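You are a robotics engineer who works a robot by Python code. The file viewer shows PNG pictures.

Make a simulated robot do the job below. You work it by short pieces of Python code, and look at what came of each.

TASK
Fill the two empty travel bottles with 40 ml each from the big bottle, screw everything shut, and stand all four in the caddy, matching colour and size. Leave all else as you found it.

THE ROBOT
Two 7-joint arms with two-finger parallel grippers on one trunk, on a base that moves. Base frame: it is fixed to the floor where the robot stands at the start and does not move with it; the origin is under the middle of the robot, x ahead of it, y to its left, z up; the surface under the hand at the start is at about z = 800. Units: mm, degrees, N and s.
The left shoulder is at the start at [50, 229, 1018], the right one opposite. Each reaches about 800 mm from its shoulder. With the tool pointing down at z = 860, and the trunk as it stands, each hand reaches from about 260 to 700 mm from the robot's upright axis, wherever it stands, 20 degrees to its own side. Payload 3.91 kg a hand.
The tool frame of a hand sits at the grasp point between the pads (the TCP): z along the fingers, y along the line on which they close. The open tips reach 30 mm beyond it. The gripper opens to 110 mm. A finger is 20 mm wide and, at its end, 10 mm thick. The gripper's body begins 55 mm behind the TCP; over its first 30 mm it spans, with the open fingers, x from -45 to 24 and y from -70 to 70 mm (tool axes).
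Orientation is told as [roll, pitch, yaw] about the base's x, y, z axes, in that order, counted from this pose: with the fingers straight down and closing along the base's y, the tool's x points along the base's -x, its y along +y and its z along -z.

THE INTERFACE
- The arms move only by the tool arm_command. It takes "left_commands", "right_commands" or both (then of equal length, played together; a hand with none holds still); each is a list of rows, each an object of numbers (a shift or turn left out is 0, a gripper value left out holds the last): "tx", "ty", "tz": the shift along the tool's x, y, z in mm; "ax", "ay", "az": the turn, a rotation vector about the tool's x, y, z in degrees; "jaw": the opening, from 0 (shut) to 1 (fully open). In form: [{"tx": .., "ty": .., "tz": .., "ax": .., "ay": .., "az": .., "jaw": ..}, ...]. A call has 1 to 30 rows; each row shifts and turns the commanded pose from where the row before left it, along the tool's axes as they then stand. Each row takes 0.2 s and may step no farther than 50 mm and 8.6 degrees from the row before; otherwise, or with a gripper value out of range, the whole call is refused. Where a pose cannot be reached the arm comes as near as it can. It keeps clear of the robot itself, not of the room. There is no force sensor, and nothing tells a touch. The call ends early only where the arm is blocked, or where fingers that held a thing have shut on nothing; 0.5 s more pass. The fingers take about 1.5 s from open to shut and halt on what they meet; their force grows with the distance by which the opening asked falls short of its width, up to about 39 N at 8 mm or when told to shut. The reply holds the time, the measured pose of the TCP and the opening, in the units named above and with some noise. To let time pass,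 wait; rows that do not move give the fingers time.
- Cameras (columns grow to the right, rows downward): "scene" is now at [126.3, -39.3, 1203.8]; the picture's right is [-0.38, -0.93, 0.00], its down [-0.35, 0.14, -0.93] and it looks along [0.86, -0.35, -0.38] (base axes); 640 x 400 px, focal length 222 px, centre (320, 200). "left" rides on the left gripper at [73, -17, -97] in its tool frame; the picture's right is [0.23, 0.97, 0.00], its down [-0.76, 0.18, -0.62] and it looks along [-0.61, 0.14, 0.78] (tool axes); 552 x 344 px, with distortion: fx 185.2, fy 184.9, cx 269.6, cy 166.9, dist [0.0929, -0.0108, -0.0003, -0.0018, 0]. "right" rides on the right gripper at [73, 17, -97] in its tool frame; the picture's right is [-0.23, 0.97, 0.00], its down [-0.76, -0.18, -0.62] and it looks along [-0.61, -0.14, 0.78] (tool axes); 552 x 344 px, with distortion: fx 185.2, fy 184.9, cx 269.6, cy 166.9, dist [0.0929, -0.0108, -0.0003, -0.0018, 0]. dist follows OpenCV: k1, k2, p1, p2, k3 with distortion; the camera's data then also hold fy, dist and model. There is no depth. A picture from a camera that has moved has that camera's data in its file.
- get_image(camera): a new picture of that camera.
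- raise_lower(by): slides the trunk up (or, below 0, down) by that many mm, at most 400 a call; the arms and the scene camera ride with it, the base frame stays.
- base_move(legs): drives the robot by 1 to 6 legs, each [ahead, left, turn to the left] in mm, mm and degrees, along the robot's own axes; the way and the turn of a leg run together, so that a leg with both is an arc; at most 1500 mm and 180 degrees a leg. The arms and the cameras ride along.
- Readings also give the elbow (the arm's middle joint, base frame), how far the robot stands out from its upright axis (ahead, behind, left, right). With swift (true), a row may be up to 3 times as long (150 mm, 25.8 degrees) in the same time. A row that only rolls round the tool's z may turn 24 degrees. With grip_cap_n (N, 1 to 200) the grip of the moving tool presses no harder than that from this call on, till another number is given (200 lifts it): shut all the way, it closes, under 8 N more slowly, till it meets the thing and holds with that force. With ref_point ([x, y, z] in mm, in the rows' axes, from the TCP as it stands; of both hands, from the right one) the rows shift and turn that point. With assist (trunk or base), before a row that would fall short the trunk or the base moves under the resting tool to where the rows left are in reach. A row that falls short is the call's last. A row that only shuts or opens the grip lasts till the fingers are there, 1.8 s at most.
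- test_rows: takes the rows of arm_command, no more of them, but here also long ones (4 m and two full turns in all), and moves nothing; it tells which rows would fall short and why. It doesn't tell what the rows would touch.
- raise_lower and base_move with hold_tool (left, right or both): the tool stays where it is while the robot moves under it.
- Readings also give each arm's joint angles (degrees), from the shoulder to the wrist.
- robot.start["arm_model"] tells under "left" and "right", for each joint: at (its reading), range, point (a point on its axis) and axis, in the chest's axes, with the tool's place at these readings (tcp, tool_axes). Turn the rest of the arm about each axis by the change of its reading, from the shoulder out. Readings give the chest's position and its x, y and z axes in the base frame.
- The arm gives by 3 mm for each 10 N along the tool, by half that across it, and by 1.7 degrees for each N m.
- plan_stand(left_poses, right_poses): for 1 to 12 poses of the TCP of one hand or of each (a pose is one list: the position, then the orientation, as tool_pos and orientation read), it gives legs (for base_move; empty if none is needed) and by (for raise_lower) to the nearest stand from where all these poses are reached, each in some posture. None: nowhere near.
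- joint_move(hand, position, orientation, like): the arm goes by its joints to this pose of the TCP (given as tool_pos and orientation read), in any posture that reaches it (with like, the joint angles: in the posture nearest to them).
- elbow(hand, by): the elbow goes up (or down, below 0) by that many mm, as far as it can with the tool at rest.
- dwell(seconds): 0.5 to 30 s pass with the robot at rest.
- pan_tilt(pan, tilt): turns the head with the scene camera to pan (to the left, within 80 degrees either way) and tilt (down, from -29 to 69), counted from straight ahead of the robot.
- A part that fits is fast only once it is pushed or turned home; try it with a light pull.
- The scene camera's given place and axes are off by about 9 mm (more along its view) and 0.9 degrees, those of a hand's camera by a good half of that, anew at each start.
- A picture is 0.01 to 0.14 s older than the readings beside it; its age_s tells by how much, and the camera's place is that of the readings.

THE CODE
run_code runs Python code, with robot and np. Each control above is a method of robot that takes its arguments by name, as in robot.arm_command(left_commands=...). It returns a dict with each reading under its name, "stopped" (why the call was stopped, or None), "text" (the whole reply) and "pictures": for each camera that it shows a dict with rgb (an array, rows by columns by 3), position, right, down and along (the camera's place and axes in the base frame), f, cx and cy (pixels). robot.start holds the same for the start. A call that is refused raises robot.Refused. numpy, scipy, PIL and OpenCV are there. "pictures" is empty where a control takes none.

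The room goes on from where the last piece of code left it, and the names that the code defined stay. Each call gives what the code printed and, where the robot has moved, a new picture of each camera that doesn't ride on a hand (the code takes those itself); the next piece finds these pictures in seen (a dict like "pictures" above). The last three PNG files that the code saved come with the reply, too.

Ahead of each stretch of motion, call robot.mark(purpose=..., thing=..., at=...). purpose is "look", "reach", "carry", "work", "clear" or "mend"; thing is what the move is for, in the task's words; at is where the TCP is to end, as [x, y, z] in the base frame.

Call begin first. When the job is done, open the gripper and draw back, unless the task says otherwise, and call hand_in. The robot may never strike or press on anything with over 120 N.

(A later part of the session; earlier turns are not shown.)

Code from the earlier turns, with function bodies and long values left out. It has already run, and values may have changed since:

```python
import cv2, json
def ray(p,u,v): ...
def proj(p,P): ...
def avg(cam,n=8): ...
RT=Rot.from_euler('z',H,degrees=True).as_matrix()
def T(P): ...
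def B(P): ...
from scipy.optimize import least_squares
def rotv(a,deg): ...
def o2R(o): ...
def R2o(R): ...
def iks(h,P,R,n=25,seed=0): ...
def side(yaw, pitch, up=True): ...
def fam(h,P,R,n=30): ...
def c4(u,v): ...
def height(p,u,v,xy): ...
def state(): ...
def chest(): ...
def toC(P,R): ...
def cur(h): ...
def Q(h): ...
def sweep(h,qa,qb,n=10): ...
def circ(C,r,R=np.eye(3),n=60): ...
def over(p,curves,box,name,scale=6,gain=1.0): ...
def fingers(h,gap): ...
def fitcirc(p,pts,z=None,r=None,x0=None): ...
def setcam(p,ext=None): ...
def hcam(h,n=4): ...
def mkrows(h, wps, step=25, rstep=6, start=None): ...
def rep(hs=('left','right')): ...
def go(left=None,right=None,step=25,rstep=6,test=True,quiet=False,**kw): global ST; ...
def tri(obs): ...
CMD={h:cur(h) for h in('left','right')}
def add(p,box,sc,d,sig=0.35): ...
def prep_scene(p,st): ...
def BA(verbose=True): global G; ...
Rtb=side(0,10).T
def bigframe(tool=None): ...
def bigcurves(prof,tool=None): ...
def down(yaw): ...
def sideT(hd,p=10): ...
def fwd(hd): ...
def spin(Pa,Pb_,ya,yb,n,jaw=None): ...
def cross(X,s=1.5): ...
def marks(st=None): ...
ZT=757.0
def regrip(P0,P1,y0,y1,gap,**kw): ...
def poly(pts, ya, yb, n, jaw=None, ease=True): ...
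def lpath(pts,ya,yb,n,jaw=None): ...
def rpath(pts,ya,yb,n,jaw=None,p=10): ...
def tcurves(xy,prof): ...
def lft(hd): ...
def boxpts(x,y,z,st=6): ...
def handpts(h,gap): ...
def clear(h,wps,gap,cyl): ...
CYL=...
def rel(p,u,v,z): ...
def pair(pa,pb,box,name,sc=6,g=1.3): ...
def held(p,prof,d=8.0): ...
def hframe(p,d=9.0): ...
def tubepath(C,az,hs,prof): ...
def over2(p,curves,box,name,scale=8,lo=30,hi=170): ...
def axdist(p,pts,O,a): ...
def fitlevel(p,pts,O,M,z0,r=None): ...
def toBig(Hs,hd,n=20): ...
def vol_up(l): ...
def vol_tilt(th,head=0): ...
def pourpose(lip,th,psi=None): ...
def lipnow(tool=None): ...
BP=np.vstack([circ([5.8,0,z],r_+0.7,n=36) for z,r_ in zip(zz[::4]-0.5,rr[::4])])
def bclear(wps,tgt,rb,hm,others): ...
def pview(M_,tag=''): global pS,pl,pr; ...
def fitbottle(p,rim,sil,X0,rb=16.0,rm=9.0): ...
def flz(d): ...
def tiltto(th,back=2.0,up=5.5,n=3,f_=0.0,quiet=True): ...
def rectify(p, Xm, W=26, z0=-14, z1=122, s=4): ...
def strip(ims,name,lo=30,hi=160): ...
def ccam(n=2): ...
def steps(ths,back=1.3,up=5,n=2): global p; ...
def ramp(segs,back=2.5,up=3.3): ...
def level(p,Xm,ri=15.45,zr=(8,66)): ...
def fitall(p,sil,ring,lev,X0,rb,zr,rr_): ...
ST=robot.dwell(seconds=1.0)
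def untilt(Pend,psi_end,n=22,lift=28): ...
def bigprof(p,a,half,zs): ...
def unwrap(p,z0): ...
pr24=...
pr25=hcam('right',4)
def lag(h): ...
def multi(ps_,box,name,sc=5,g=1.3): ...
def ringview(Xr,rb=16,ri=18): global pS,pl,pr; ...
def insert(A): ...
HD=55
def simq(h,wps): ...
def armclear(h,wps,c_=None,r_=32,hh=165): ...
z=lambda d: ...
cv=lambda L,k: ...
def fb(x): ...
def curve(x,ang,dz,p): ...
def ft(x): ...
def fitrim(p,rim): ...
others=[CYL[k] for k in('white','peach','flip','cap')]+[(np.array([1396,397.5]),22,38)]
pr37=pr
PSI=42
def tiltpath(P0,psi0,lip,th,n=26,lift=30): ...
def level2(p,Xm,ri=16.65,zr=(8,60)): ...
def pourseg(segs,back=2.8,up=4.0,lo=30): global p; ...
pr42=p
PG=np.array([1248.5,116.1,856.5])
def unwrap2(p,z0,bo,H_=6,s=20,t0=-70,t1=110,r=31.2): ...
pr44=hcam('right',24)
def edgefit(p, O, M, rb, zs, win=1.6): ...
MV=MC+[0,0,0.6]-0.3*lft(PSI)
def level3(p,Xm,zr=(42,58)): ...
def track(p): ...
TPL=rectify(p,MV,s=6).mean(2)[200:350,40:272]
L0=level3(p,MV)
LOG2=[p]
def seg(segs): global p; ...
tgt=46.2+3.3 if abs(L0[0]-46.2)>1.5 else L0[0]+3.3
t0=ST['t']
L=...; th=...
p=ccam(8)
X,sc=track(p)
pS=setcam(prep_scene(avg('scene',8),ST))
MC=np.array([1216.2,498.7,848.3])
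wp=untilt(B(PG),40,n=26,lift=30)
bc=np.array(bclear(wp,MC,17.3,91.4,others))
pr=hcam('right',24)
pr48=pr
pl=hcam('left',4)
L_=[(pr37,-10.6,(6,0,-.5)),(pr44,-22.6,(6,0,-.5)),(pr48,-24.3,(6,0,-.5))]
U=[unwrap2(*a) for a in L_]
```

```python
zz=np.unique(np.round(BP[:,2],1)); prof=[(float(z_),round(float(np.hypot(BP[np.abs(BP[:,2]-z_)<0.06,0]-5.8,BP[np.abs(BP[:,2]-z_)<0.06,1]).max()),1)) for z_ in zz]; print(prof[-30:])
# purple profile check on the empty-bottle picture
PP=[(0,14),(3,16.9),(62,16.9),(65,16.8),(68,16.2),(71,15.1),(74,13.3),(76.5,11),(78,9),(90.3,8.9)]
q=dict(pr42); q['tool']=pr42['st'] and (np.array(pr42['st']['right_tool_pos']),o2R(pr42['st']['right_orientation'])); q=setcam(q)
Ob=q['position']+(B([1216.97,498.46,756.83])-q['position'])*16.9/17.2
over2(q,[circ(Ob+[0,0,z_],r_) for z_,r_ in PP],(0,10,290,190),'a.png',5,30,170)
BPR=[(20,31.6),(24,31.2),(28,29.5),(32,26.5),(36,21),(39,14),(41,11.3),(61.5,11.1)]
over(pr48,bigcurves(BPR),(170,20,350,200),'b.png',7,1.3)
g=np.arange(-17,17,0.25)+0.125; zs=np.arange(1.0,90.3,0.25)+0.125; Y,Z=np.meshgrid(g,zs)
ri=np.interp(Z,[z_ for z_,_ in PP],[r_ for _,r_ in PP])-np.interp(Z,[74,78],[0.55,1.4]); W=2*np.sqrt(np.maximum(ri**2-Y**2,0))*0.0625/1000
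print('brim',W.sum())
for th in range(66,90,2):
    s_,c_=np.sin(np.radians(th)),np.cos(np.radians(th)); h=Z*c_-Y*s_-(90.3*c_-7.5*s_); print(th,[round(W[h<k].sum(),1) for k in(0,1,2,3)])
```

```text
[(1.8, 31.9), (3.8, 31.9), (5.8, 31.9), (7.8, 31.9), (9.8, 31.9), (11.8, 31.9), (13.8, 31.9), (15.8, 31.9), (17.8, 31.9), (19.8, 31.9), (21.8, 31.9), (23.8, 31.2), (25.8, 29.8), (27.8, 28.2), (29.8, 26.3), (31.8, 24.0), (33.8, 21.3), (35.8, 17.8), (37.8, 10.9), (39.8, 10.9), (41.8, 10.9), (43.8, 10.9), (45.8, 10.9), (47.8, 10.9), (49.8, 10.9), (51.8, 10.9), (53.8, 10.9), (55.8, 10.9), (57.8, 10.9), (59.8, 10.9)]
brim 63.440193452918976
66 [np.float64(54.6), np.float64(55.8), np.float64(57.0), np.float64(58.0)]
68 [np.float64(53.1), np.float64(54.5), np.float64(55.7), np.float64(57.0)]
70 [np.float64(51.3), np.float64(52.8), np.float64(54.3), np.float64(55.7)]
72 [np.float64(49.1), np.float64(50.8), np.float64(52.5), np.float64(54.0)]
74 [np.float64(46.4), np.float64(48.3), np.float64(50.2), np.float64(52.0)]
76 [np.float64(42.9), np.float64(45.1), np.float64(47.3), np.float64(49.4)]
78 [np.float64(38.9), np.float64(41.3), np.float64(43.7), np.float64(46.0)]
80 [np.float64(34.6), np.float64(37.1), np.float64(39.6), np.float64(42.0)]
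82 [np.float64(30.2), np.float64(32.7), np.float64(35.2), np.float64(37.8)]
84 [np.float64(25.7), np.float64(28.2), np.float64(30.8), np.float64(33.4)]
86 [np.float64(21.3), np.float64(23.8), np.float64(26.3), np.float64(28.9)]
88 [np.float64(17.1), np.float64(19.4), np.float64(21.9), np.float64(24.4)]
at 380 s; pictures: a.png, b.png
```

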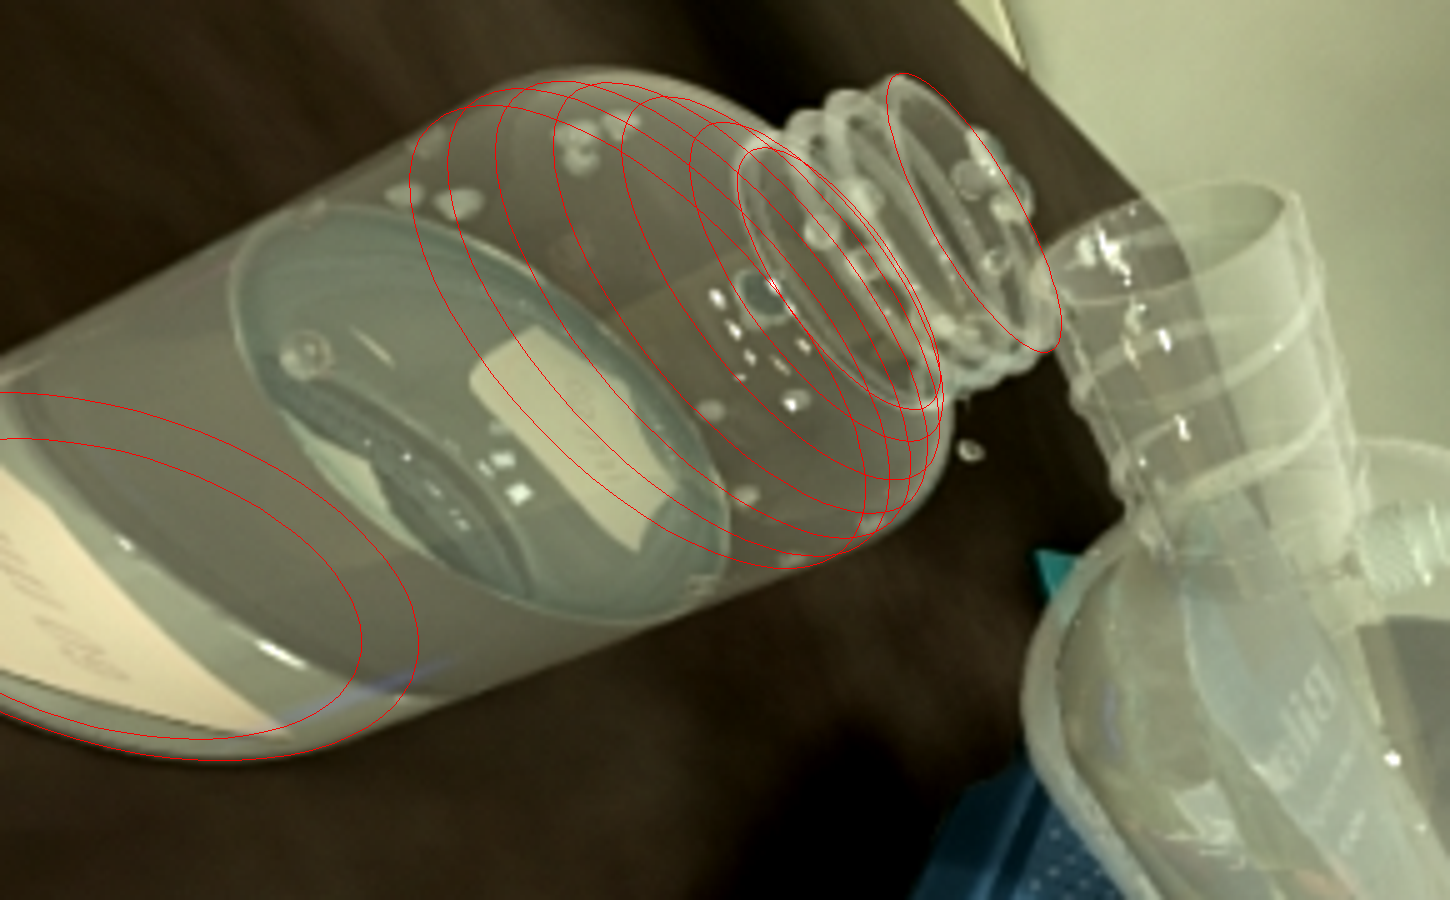

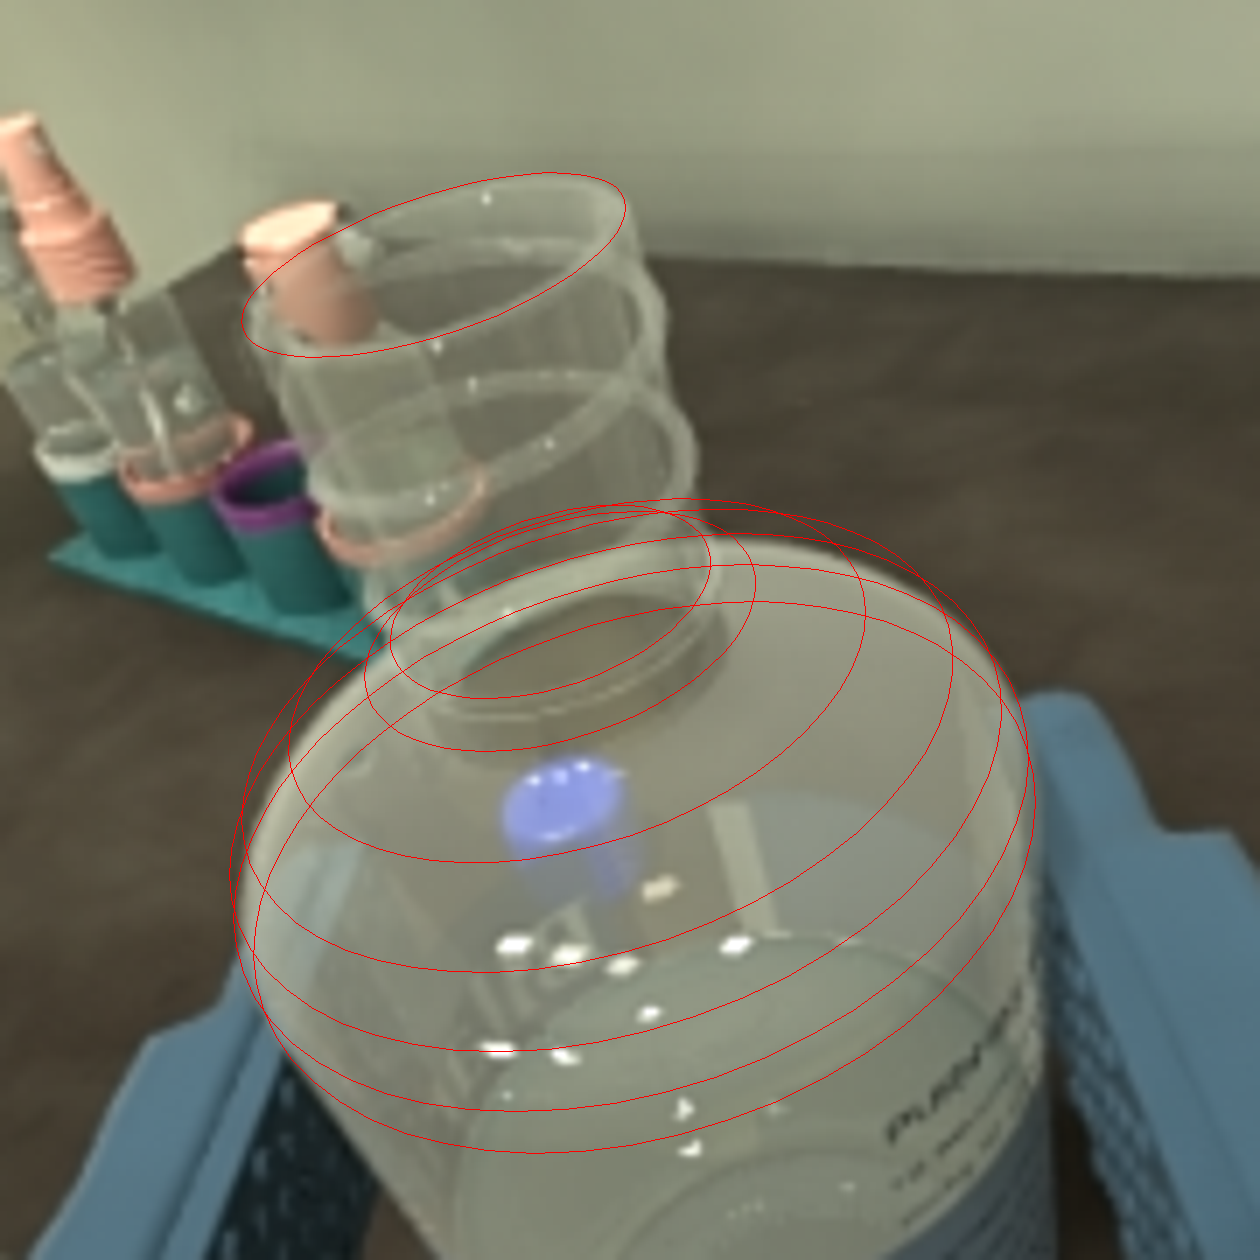

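```python
BIGM=T(bigframe()[0]+bigframe()[1][:,2]*61.5); print('big mouth',BIGM); PGM=cur('right'); CYL['big']=(BIGM,32,162); BIGC=np.array([BIGM[0],BIGM[1],ZT])
CMD['right']=(CMD['right'][0]+B([1.0,0.6,0.5]),CMD['right'][1]); PG=T(CMD['right'][0])
HP_=np.array([1210.6,491.2,802.5])
def bigToSmall(Hs,n=23):
    rp=rpath([Hs,Hs-78*fwd(HD)+[0,0,5],np.array([1162,290,818.]),PG-70*fwd(40)+98*lft(40)+[0,0,-30],PG-90*fwd(40)+[0,0,-20],PG-45*fwd(40)+[0,0,-4],PG][::-1],40,40,n)
    return [(w[0],sideT(np.interp(i,[3,11],[40,HD])),60 if i>7 else None,1) for i,w in enumerate(rp)]
rp=bigToSmall(HP_); c_=clear('right',rp,86,CYL); print(c_,armclear('right',rp))
if c_['big']>=9 and c_['purple']>=9:
    robot.mark(purpose='clear',thing='big bottle',at=B(PG).tolist())
    go(right=[(B(PG),None,86,1)],quiet=True)
    robot.mark(purpose='reach',thing='purple travel bottle',at=B(HP_).tolist())
    ok=go(right=rp); print(ok)
pr=hcam('right',6); pr49=pr; pl=hcam('left',4)
over(pr,held(pr,[(3,16.9),(90.6,8.9),(53,16.5)],9),(130,0,430,260),'a.png',4,1.3); over(pl,[],(200,0,420,150),'b.png',5,1.3)
```

```text
big mouth [1254.4  121.1  918.8]
{'big': 11, 'white': 118, 'peach': 127, 'purple': 12, 'flip': 159, 'cap': 122, 'table': 10} (43, 897)
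right T [1209.1  488.5  802. ] err [-1.5 -2.7 -0.5] [ 0.1  0.1 -0.1] gap 60.1 q [  64.2    5.8 -100.2   98.3  -21.6  -41.1  -89.1] elb [1117.5   40.3  886.4]
True
at 386 s; pictures: scene, a.png, b.png
```

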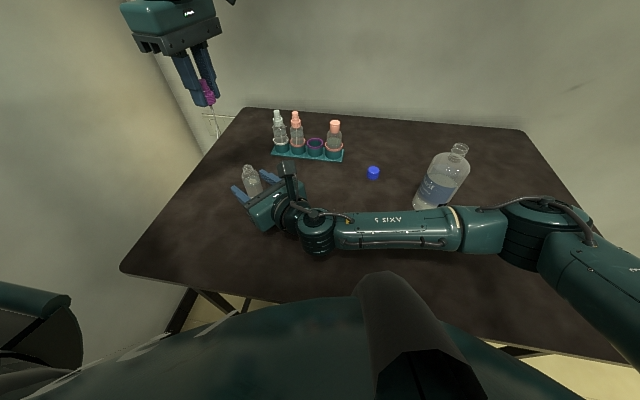

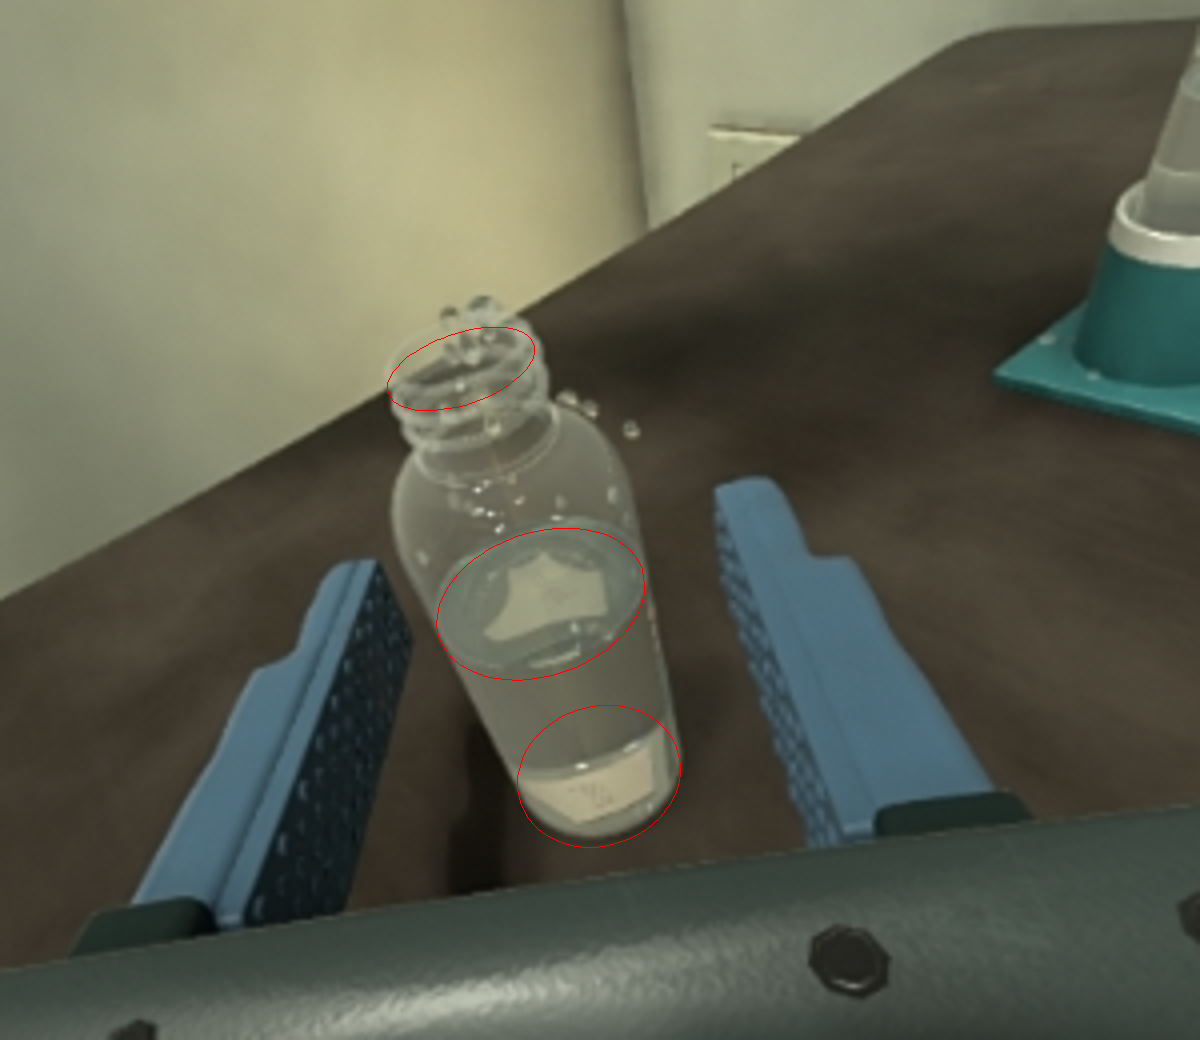

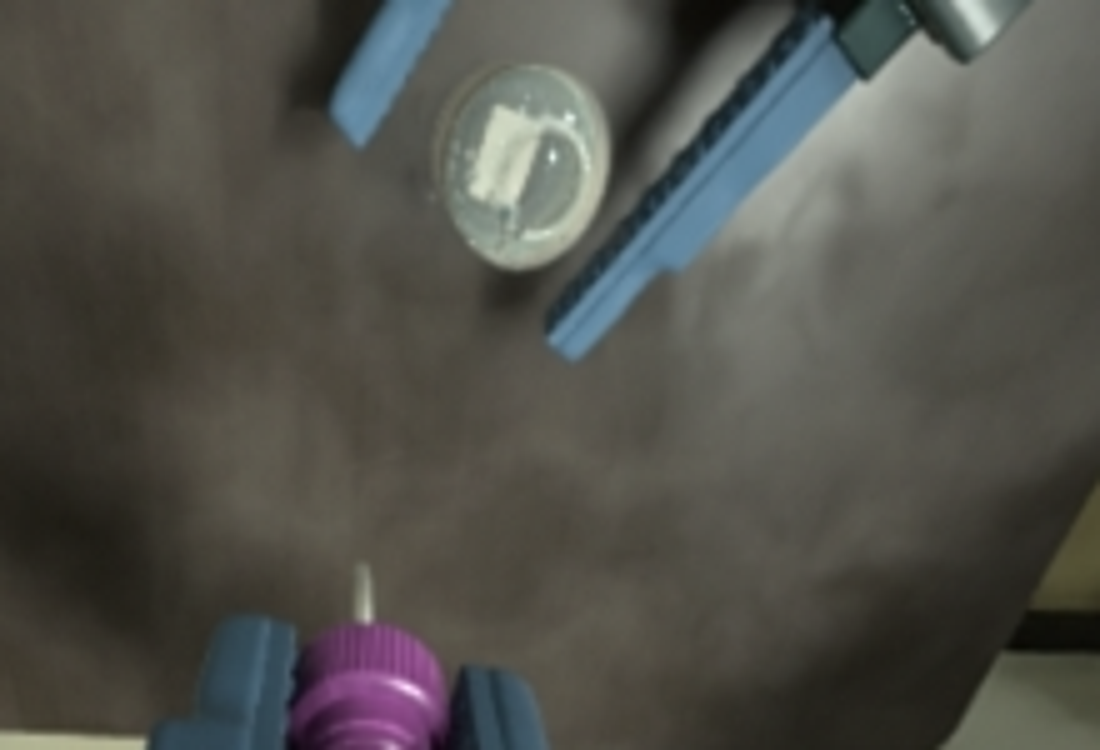

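```python
ok=go(right=[(B(HP_),None,0,1)])
pr=hcam('right',16); pr50=pr
over2(pr,[],(215,65,320,220),'a.png',8,35,170); over2(pr24,[],(215,65,320,220),'b.png',8,35,170); over2(pr25,[],(215,65,320,220),'c.png',8,35,170)
```

```text
right T [1209.   488.5  802.2] err [-1.6 -2.7 -0.3] [ 0.3 -0.2  0. ] gap 33.2 q [  64.     5.8 -100.2   98.3  -22.   -41.1  -89. ] elb [1116.7   39.8  885.2]
at 387 s; pictures: scene, a.png, b.png, c.png
```

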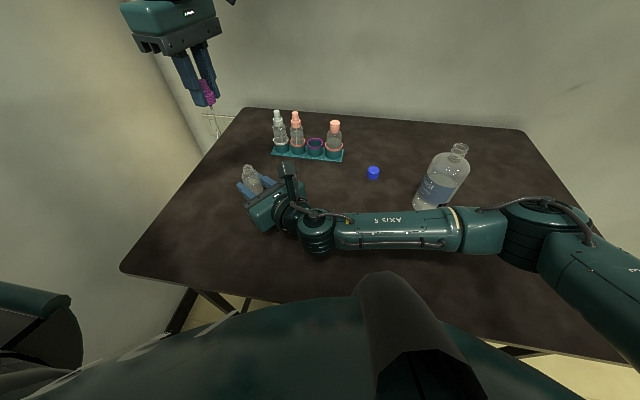

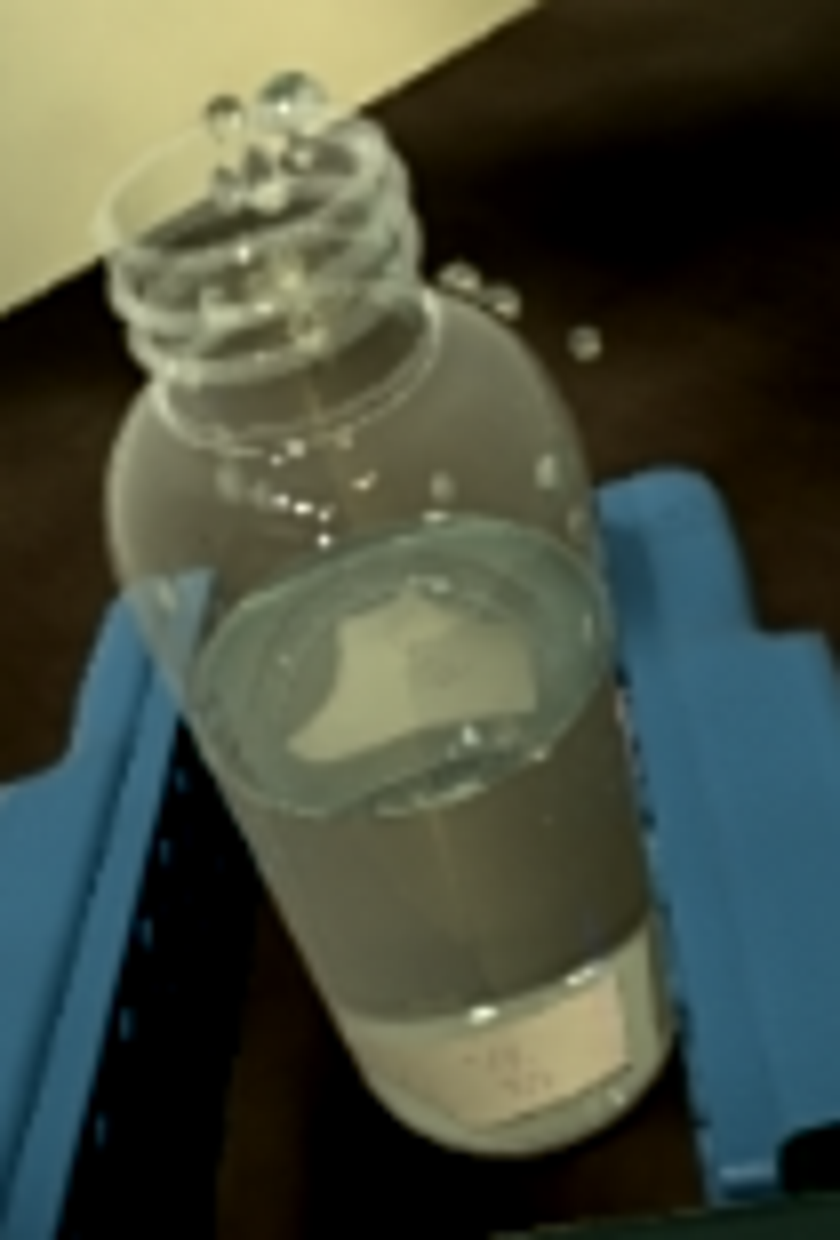

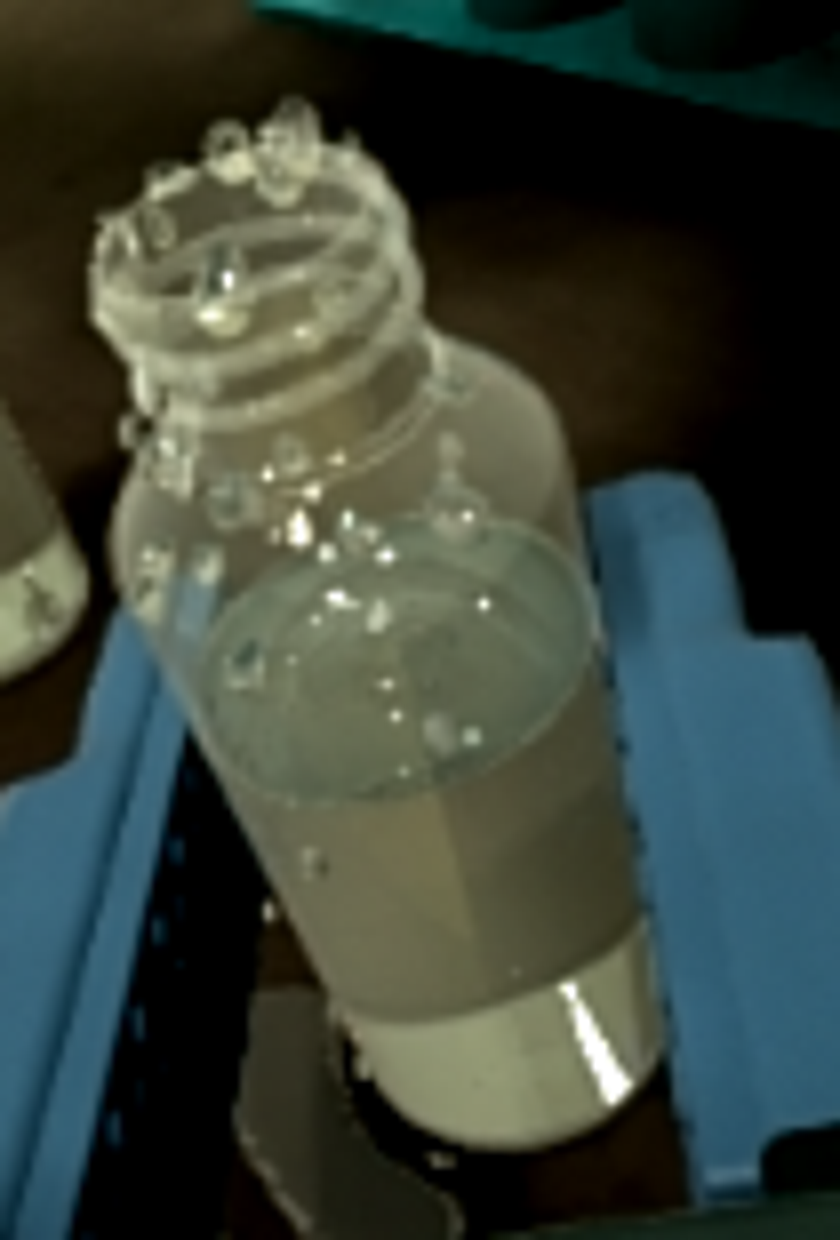

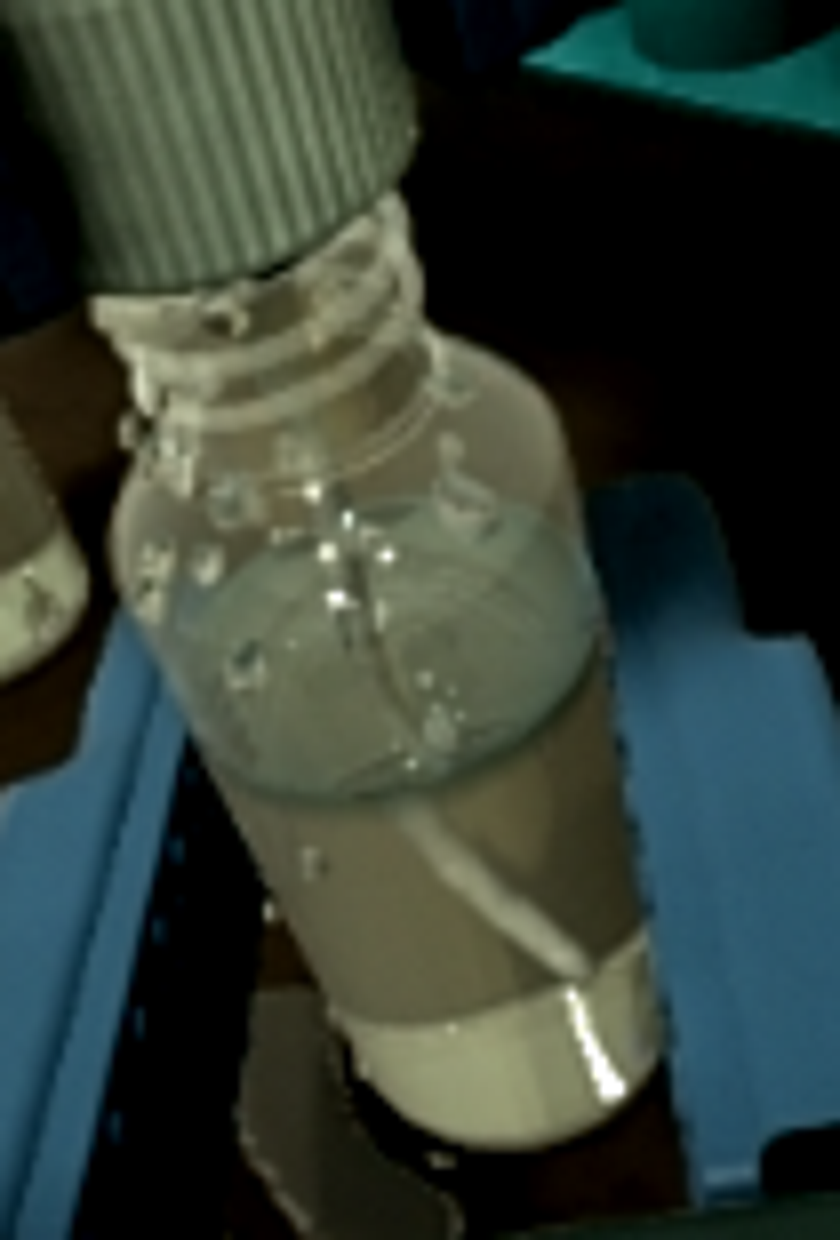

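```python
cv8=lambda L:np.array(L)/8+[215,65]
sil=cv8([(165,670),(250,855),(345,1045),(598,530),(615,680),(650,900),(668,1000)])
lev=cv8([(195,700),(215,635),(280,578),(370,535),(470,516),(560,540),(607,610),(595,685),(530,760),(440,800),(330,817),(240,785)])
rim=cv8([(98,235),(115,190),(170,145),(360,118),(385,140),(150,268)])
bot=cv8([(385,1108),(440,1148),(510,1160),(590,1135),(650,1080)])
def fithand(q,sil,lev,rim,bot,rb=16.8):
    P,R=q['tool']; M=R@Rtb
    def f(x):
        O=P+M@x[:3]; res=list((np.abs(axdist(q,sil,O,M[:,2]))-rb)*2)
        for pts,z_,r_ in((rim,x[5],x[6]),(lev,x[3],x[4])):
            c_=proj(q,circ(O+M[:,2]*z_,r_,M,n=2000)); res+=[np.linalg.norm(c_-uv,axis=1).min() for uv in pts]
        for u,v in bot:
            o,d=ray(q,u,v); C=circ(O+M[:,2]*3,rb-3,M,n=720); res.append(1.4*(np.linalg.norm(np.cross(C-o,d),axis=1).min()-3))
        return res
    s=least_squares(f,[9,0.3,-44,53,16.4,90.4,8.9],diff_step=1e-3); return s.x,np.abs(s.fun).max()
xh,e=fithand(pr50,sil,lev,rim,bot); print(np.round(xh,2).tolist(),e,'vol',np.pi*16.25**2*(xh[3]-1.2)/1000)
SO=xh[:3]; SL=SO+[0,-8.9,xh[5]]; print('lip in hand',SL)
PS2=50
def bpose(lip,th,psi=None):
    M=RT@rotv([0,0,1],PS2 if psi is None else psi)@rotv([1,0,0],th); return B(lip)-M@SL,M@Rtb.T
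def blip(tool=None):
    P,R=tool or cur('right'); M=R@Rtb; return T(P+M@SL),np.degrees(np.arccos(M[2,2]))
PP=[(0,14),(3,16.9),(20,16.9),(40,16.9),(55,16.9),(62,16.9),(66,16.9),(69,16.4),(72,15.2),(75,13),(77,11),(78.5,9.2),(82,10),(85,10),(88,10),(90.3,8.9)]
SP=np.vstack([circ(SO+[0,0,z_*xh[5]/90.3],r_,n=36) for z_,r_ in PP])
bz=np.arange(-99,61.6,0.5); br=np.interp(bz,[-99,20,24,28,32,36,38.5,57,58,61.5],[31.7,31.7,31,28.2,24,17.8,12.2,12.2,11.1,11.1])
def dbig(X):
    r_=np.linalg.norm(X[:,:2]-BIGM[:2],axis=1); z_=X[:,2]-BIGM[2]+61.5
    d=np.hypot(r_[:,None]-br,z_[:,None]-bz).min(1); ins=(z_<61.5)&(r_<np.interp(z_,bz,br)); return np.where(ins,-d,d).min()
def sclear(wps): return np.array([(round(dbig(T(SP@(w[1]@Rtb).T+w[0])),1),round(dbig(T(handpts('right',33.6)@w[1].T+w[0])),1),round(T(handpts('right',33.6)@w[1].T+w[0])[:,2].min()-ZT)) for w in wps])
def backpath(P0,psi0,lip,th,n):
    P1,_=bpose(lip,th); out=[]; sm=lambda x:(1-np.cos(np.pi*np.clip(x,0,1)))/2
    for i in range(1,n+1):
        t=i/n; a=sm((t-0.06)/0.94); P=P0+(P1-P0)*a+B([-10*np.sin(np.pi*a),0,0]); P[2]=P0[2]+(P1[2]-P0[2])*(0.5*sm(t/0.8)+0.5*np.sin(np.pi/2*min(t/0.8,1)))
        out.append((P,bpose(lip,th*sm((t-0.25)/0.75),psi0+(PS2-psi0)*a)[1],None,1))
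    return out
wp=backpath(B(HP_),HD,BIGM+12*lft(PS2)+[0,0,15],66,26); ex=[(*bpose(BIGM+3*lft(PS2)+[0,0,4.5],th),None,1) for th in(73,78,81)]
print(sclear(wp+ex).T,armclear('right',wp+ex)); print(simq('right',wp+ex)[-1]); print(robot.test_rows(right_commands=mkrows('right',wp+ex)[0])['text'])
```

```text
[11.72, 0.26, -46.22, 53.79, 16.74, 92.14, 8.88] 1.7508839472370425 vol 43.62388541359275
lip in hand [11.7 -8.6 45.9]
[[333.1 332.8 330.2 324.9 316.9 306.4 293.6 278.5 261.4 242.9 223.1 202.5
  181.5 160.5 139.8 120.1 101.6  85.   70.4  54.6  40.4  28.9  20.8  16.1
   13.7  13.    1.    1.7   2.1]
 [173.8 173.7 172.  168.8 164.2 158.4 152.2 145.5 137.4 128.  117.6 105.5
   88.4  72.6  59.2  47.7  36.5  26.   17.9  14.2  14.4  17.5  18.   15.
   13.1  12.6   4.    7.8  10.1]
 [ 15.   20.   26.   33.   40.   48.   55.   63.   70.   77.   84.   90.
   96.  101.  106.  109.  110.  110.  109.  109.  107.  106.  105.  105.
  105.  105.   99.  103.  106. ]] (43, 890)
(array([ 53.6,  76.2, -70.8, 129.2,  20.6,   9.4, -46.8]), array([ 917.3, -243.7,  973.6]), np.float64(0.00018848375924880747))
every row is in reach
at 387 s; pictures: scene
```

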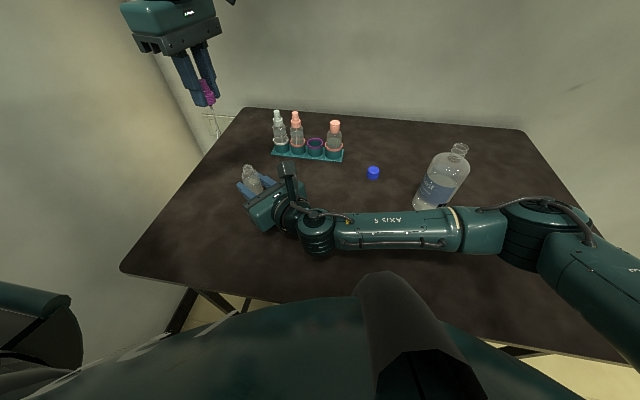

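```python
SO=np.array([10.5,0.1,-44.5]); SL=SO+[0,-8.85,90.9]; SP=np.vstack([circ(SO+[0,0,z_*90.9/90.3],r_,n=36) for z_,r_ in PP]); PS2=32
CMD['right']=(CMD['right'][0]+B([-0.8,-1.3,0]),CMD['right'][1]); HP_=T(CMD['right'][0])
wp=backpath(B(HP_),HD,BIGM+12*lft(PS2)+[0,0,15],66,26); ex=[(*bpose(BIGM+3*lft(PS2)+[0,0,4.5],th),None,1) for th in(74,78,81)]
sc=sclear(wp+ex); print(sc.T,armclear('right',wp+ex)); sq=simq('right',wp+ex); print(sq[-1],max(q[5] for q,_,_ in sq),max(q[3] for q,_,_ in sq))
if sc[:26,:2].min()>11 and armclear('right',wp)[0]>35:
    robot.mark(purpose='mend',thing='purple travel bottle, tipping the excess back into the big bottle',at=wp[-1][0].tolist())
    ok=go(right=wp); print(ok,blip(),blip(CMD['right']))
    p=ccam(8); pr51=p
    def scur(tool): 
        P,R=tool; M=R@Rtb; return [circ(P+M@(SO+[0,0,90.9]),8.85,M)]
    over(p,scur(CMD['right'])+[circ(B(BIGM),11.1),circ(B(BIGM-[0,0,50]),31.6),circ(B(BIGM-[0,0,86.1]),31.2)],(190,0,552,230),'a.png',4,1.3)
    pS=setcam(prep_scene(avg('scene',6),ST)); over(pS,[circ(B(BIGM),11.1)],(390,80,520,200),'b.png',8,1.3)
```

```text
[[330.8 330.6 328.1 322.9 315.3 305.2 292.9 278.4 261.9 243.8 224.7 204.6
  184.1 163.4 143.  123.4 105.   88.2  73.3  56.8  42.2  30.4  21.7  16.4
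   13.8  12.9   1.2   1.6   2.1]
 [173.4 173.3 172.3 170.2 167.3 163.9 160.5 156.3 150.5 143.2 132.3 117.1
  102.2  88.3  75.   61.4  48.2  36.6  28.3  23.4  21.5  22.1  20.   15.9
   13.5  12.7   5.    8.   10.3]
 [ 15.   20.   26.   33.   40.   48.   55.   63.   70.   77.   84.   90.
   96.  101.  106.  109.  110.  110.  109.  109.  107.  106.  105.  105.
  105.  105.  100.  103.  106. ]] (44, 890)
(array([ 37.2,  68.2, -55.8, 138. , -13.7, -21.9, -18.8]), array([ 927. , -228.9,  926. ]), np.float64(0.000880309913084804)) -21.9219051324327 139.99503011162616
right T [1215.1  165.2  920.7] err [ 0.3  0.5 -2.2] [-0.2 -0.5  0. ] gap 33.2 q [ 44.4  68.3 -63.7 139.5 -12.5 -26.4 -33.8] elb [ 936.9 -228.5  938. ]
True (array([1248.2,  131.8,  932. ]), np.float64(65.57761434621952)) (array([1248.1,  131.3,  933.8]), np.float64(65.99999999999997))
at 393 s; pictures: scene, a.png, b.png
```

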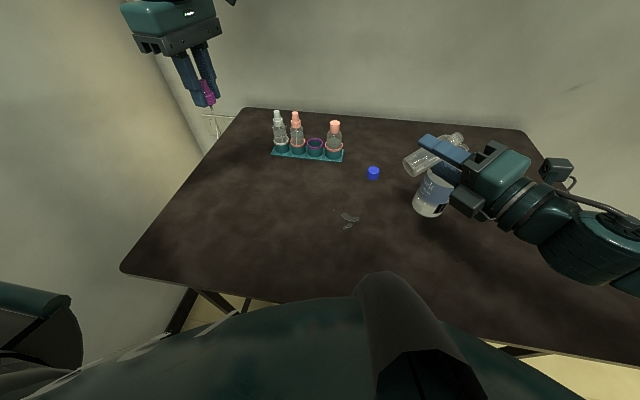

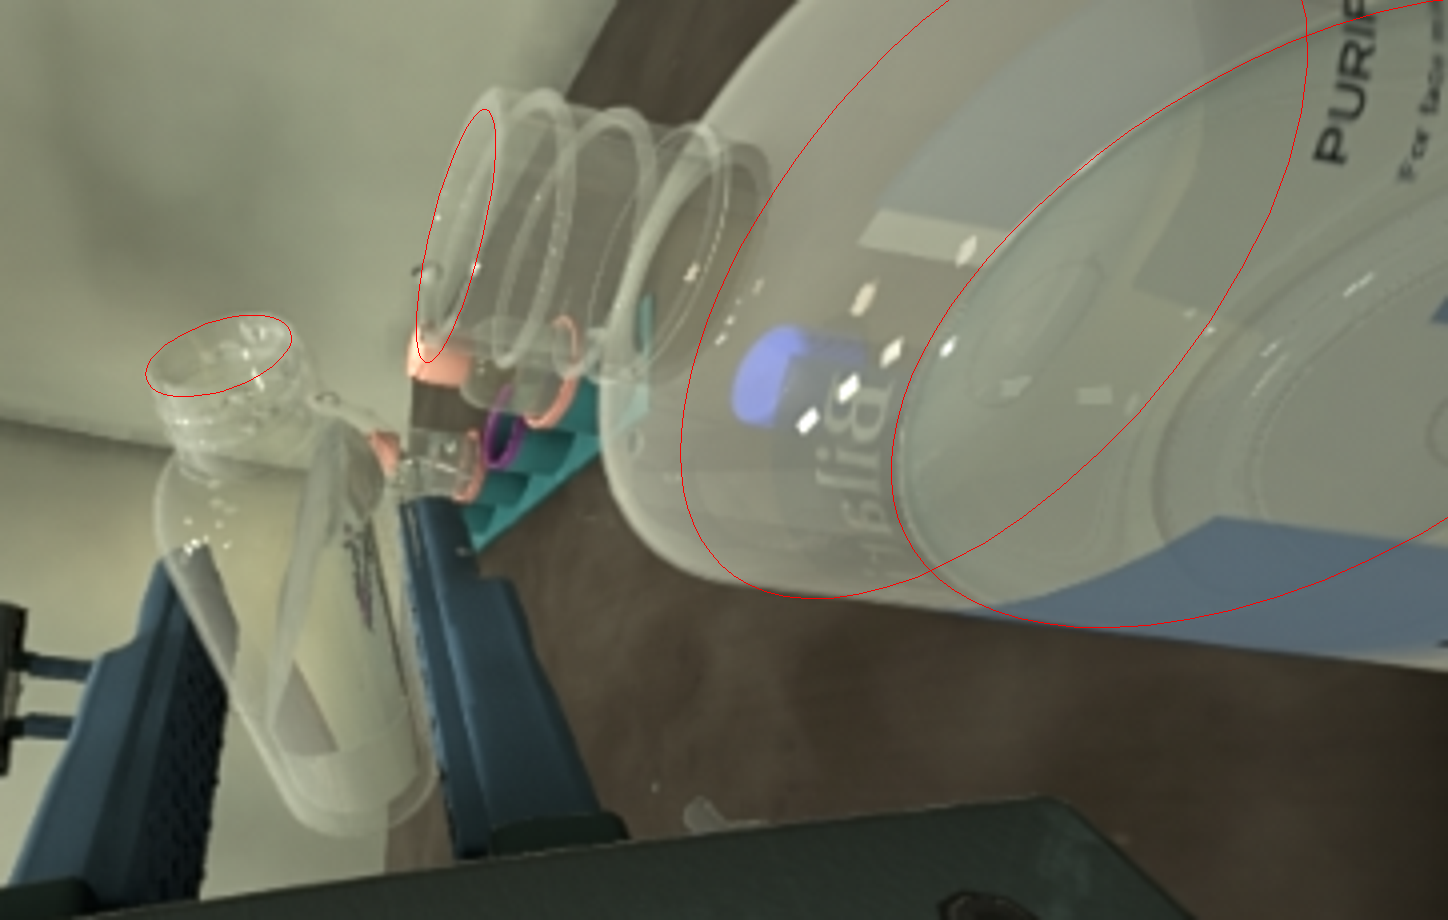

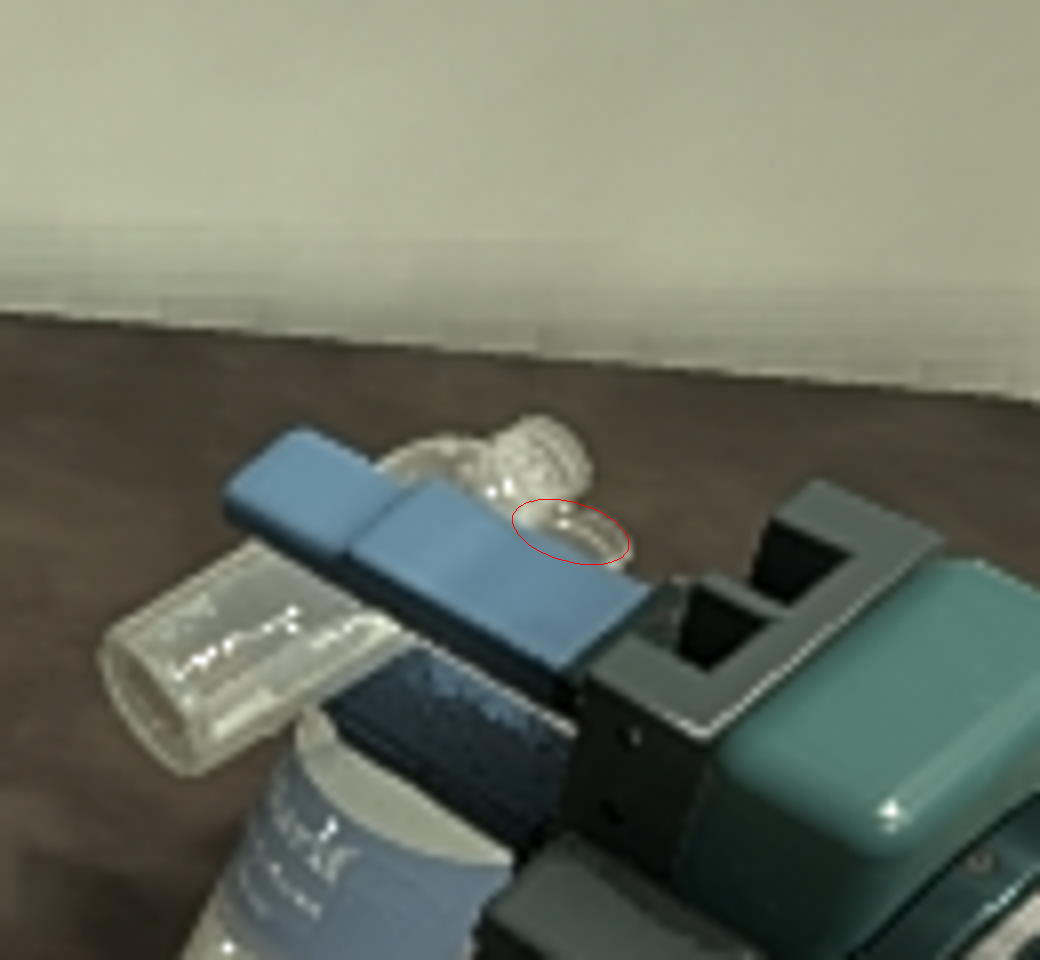

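```python
cv4=lambda L:np.array(L)/4+[190,0]
def fitbig(q,rim,sil,lev,X0):
    def f(x):
        O=B(x); res=list((np.abs(axdist(q,sil,O,np.array([0,0,1.])))-31.6)*2)
        for pts,z_,r_ in((rim,0,11.1),(lev,-86.1,31.2)):
            c_=proj(q,circ(O+[0,0,z_],r_,n=2000)); res+=[np.linalg.norm(c_-uv,axis=1).min() for uv in pts]
        return res
    s=least_squares(f,X0,diff_step=1e-4); return s.x,np.round(np.abs(s.fun),1).tolist()
rim=cv4([(497,87),(482,95),(457,150),(435,210),(420,320),(430,345)]); sil=cv4([(800,592),(1000,617),(1250,648),(1440,671)]); lev=cv4([(1420,5),(1250,62),(1092,160),(1000,245),(935,335),(898,440),(905,520),(950,585)])
X,e=fitbig(pr51,rim,sil,lev,BIGM); f2=lambda d:np.array([d@fwd(PS2),d@lft(PS2),d[2]]); print(X,f2(X-BIGM),e)
q=dict(pr51); q['tool']=cur('right'); q=setcam(q); Xm,e=fitbig(q,rim,sil,lev,BIGM); print(Xm,f2(Xm-BIGM),e)
Xc=Xm+blip(CMD['right'])[0]-blip()[0]; print(f2(Xc-BIGM))
BM=(X+Xc)/2
def bramp(segs,back=3.0,up=4.5):
    l0,t0=blip(CMD['right']); l1=BM+back*lft(PS2)+[0,0,up]; wp=[]
    for th,n in segs:
        wp+=[(*bpose(l0+(l1-l0)*(i+1)/n,t0+(th-t0)*(i+1)/n),None,1) for i in range(n)]; l0,t0=l1,th
    return go(right=wp,quiet=True,test=False)
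def sideview(p,s=7):
    a,z_=np.meshgrid(np.arange(-100,40,1/s),np.arange(35,-60,-1/s)); P=B(BM)+a[...,None]*B(-lft(PS2))+z_[...,None]*np.array([0,0,1.])
    uv=proj(p,P.reshape(-1,3)).reshape(*a.shape,2).astype(np.float32)-0.5
    return cv2.remap(p['rgbf'].astype(np.float32),uv[...,0],uv[...,1],cv2.INTER_CUBIC)
if np.linalg.norm(X-Xc)<2.5 and np.linalg.norm(BM-BIGM)<4:
    robot.mark(purpose='mend',thing='purple travel bottle, tipping the excess back into the big bottle',at=bpose(BM,79)[0].tolist())
    bramp([(75,7)],up=5); print(blip(),blip(CMD['right']))
    p=ccam(8); pr52=p
    over(p,scur(CMD['right'])+[circ(B(BM),11.1),circ(B(BM-[0,0,50]),31.6),circ(B(BM-[0,0,86.1]),31.2)],(190,0,552,230),'a.png',4,1.3)
    strip([sideview(p,9)],'c.png',60,170)
    pS=setcam(prep_scene(avg('scene',6),ST)); over(pS,[circ(B(BIGM),11.1)],(390,80,520,200),'b.png',8,1.3)
```

```text
[1254.5  119.9  918.7] [-0.5 -1.1 -0.1] [0.5, 0.2, 0.4, 0.7, 2.7, 1.3, 0.1, 0.6, 0.0, 1.8, 2.9, 1.1, 0.2, 0.7, 0.7, 0.6, 0.7, 1.5]
[1255.9  120.8  916.8] [ 1.1 -1.1 -2. ] [0.2, 0.0, 0.1, 0.3, 1.1, 0.6, 0.2, 0.6, 0.2, 0.8, 2.0, 0.6, 0.2, 0.6, 0.4, 0.1, 0.2, 0.8]
[ 0.7 -1.4 -0.2]
(array([1254.8,  122.7,  923.8]), np.float64(75.11164338434968)) (array([1253.6,  122.6,  923.7]), np.float64(74.99999999999997))
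at 395 s; pictures: scene, a.png, c.png, b.png
```

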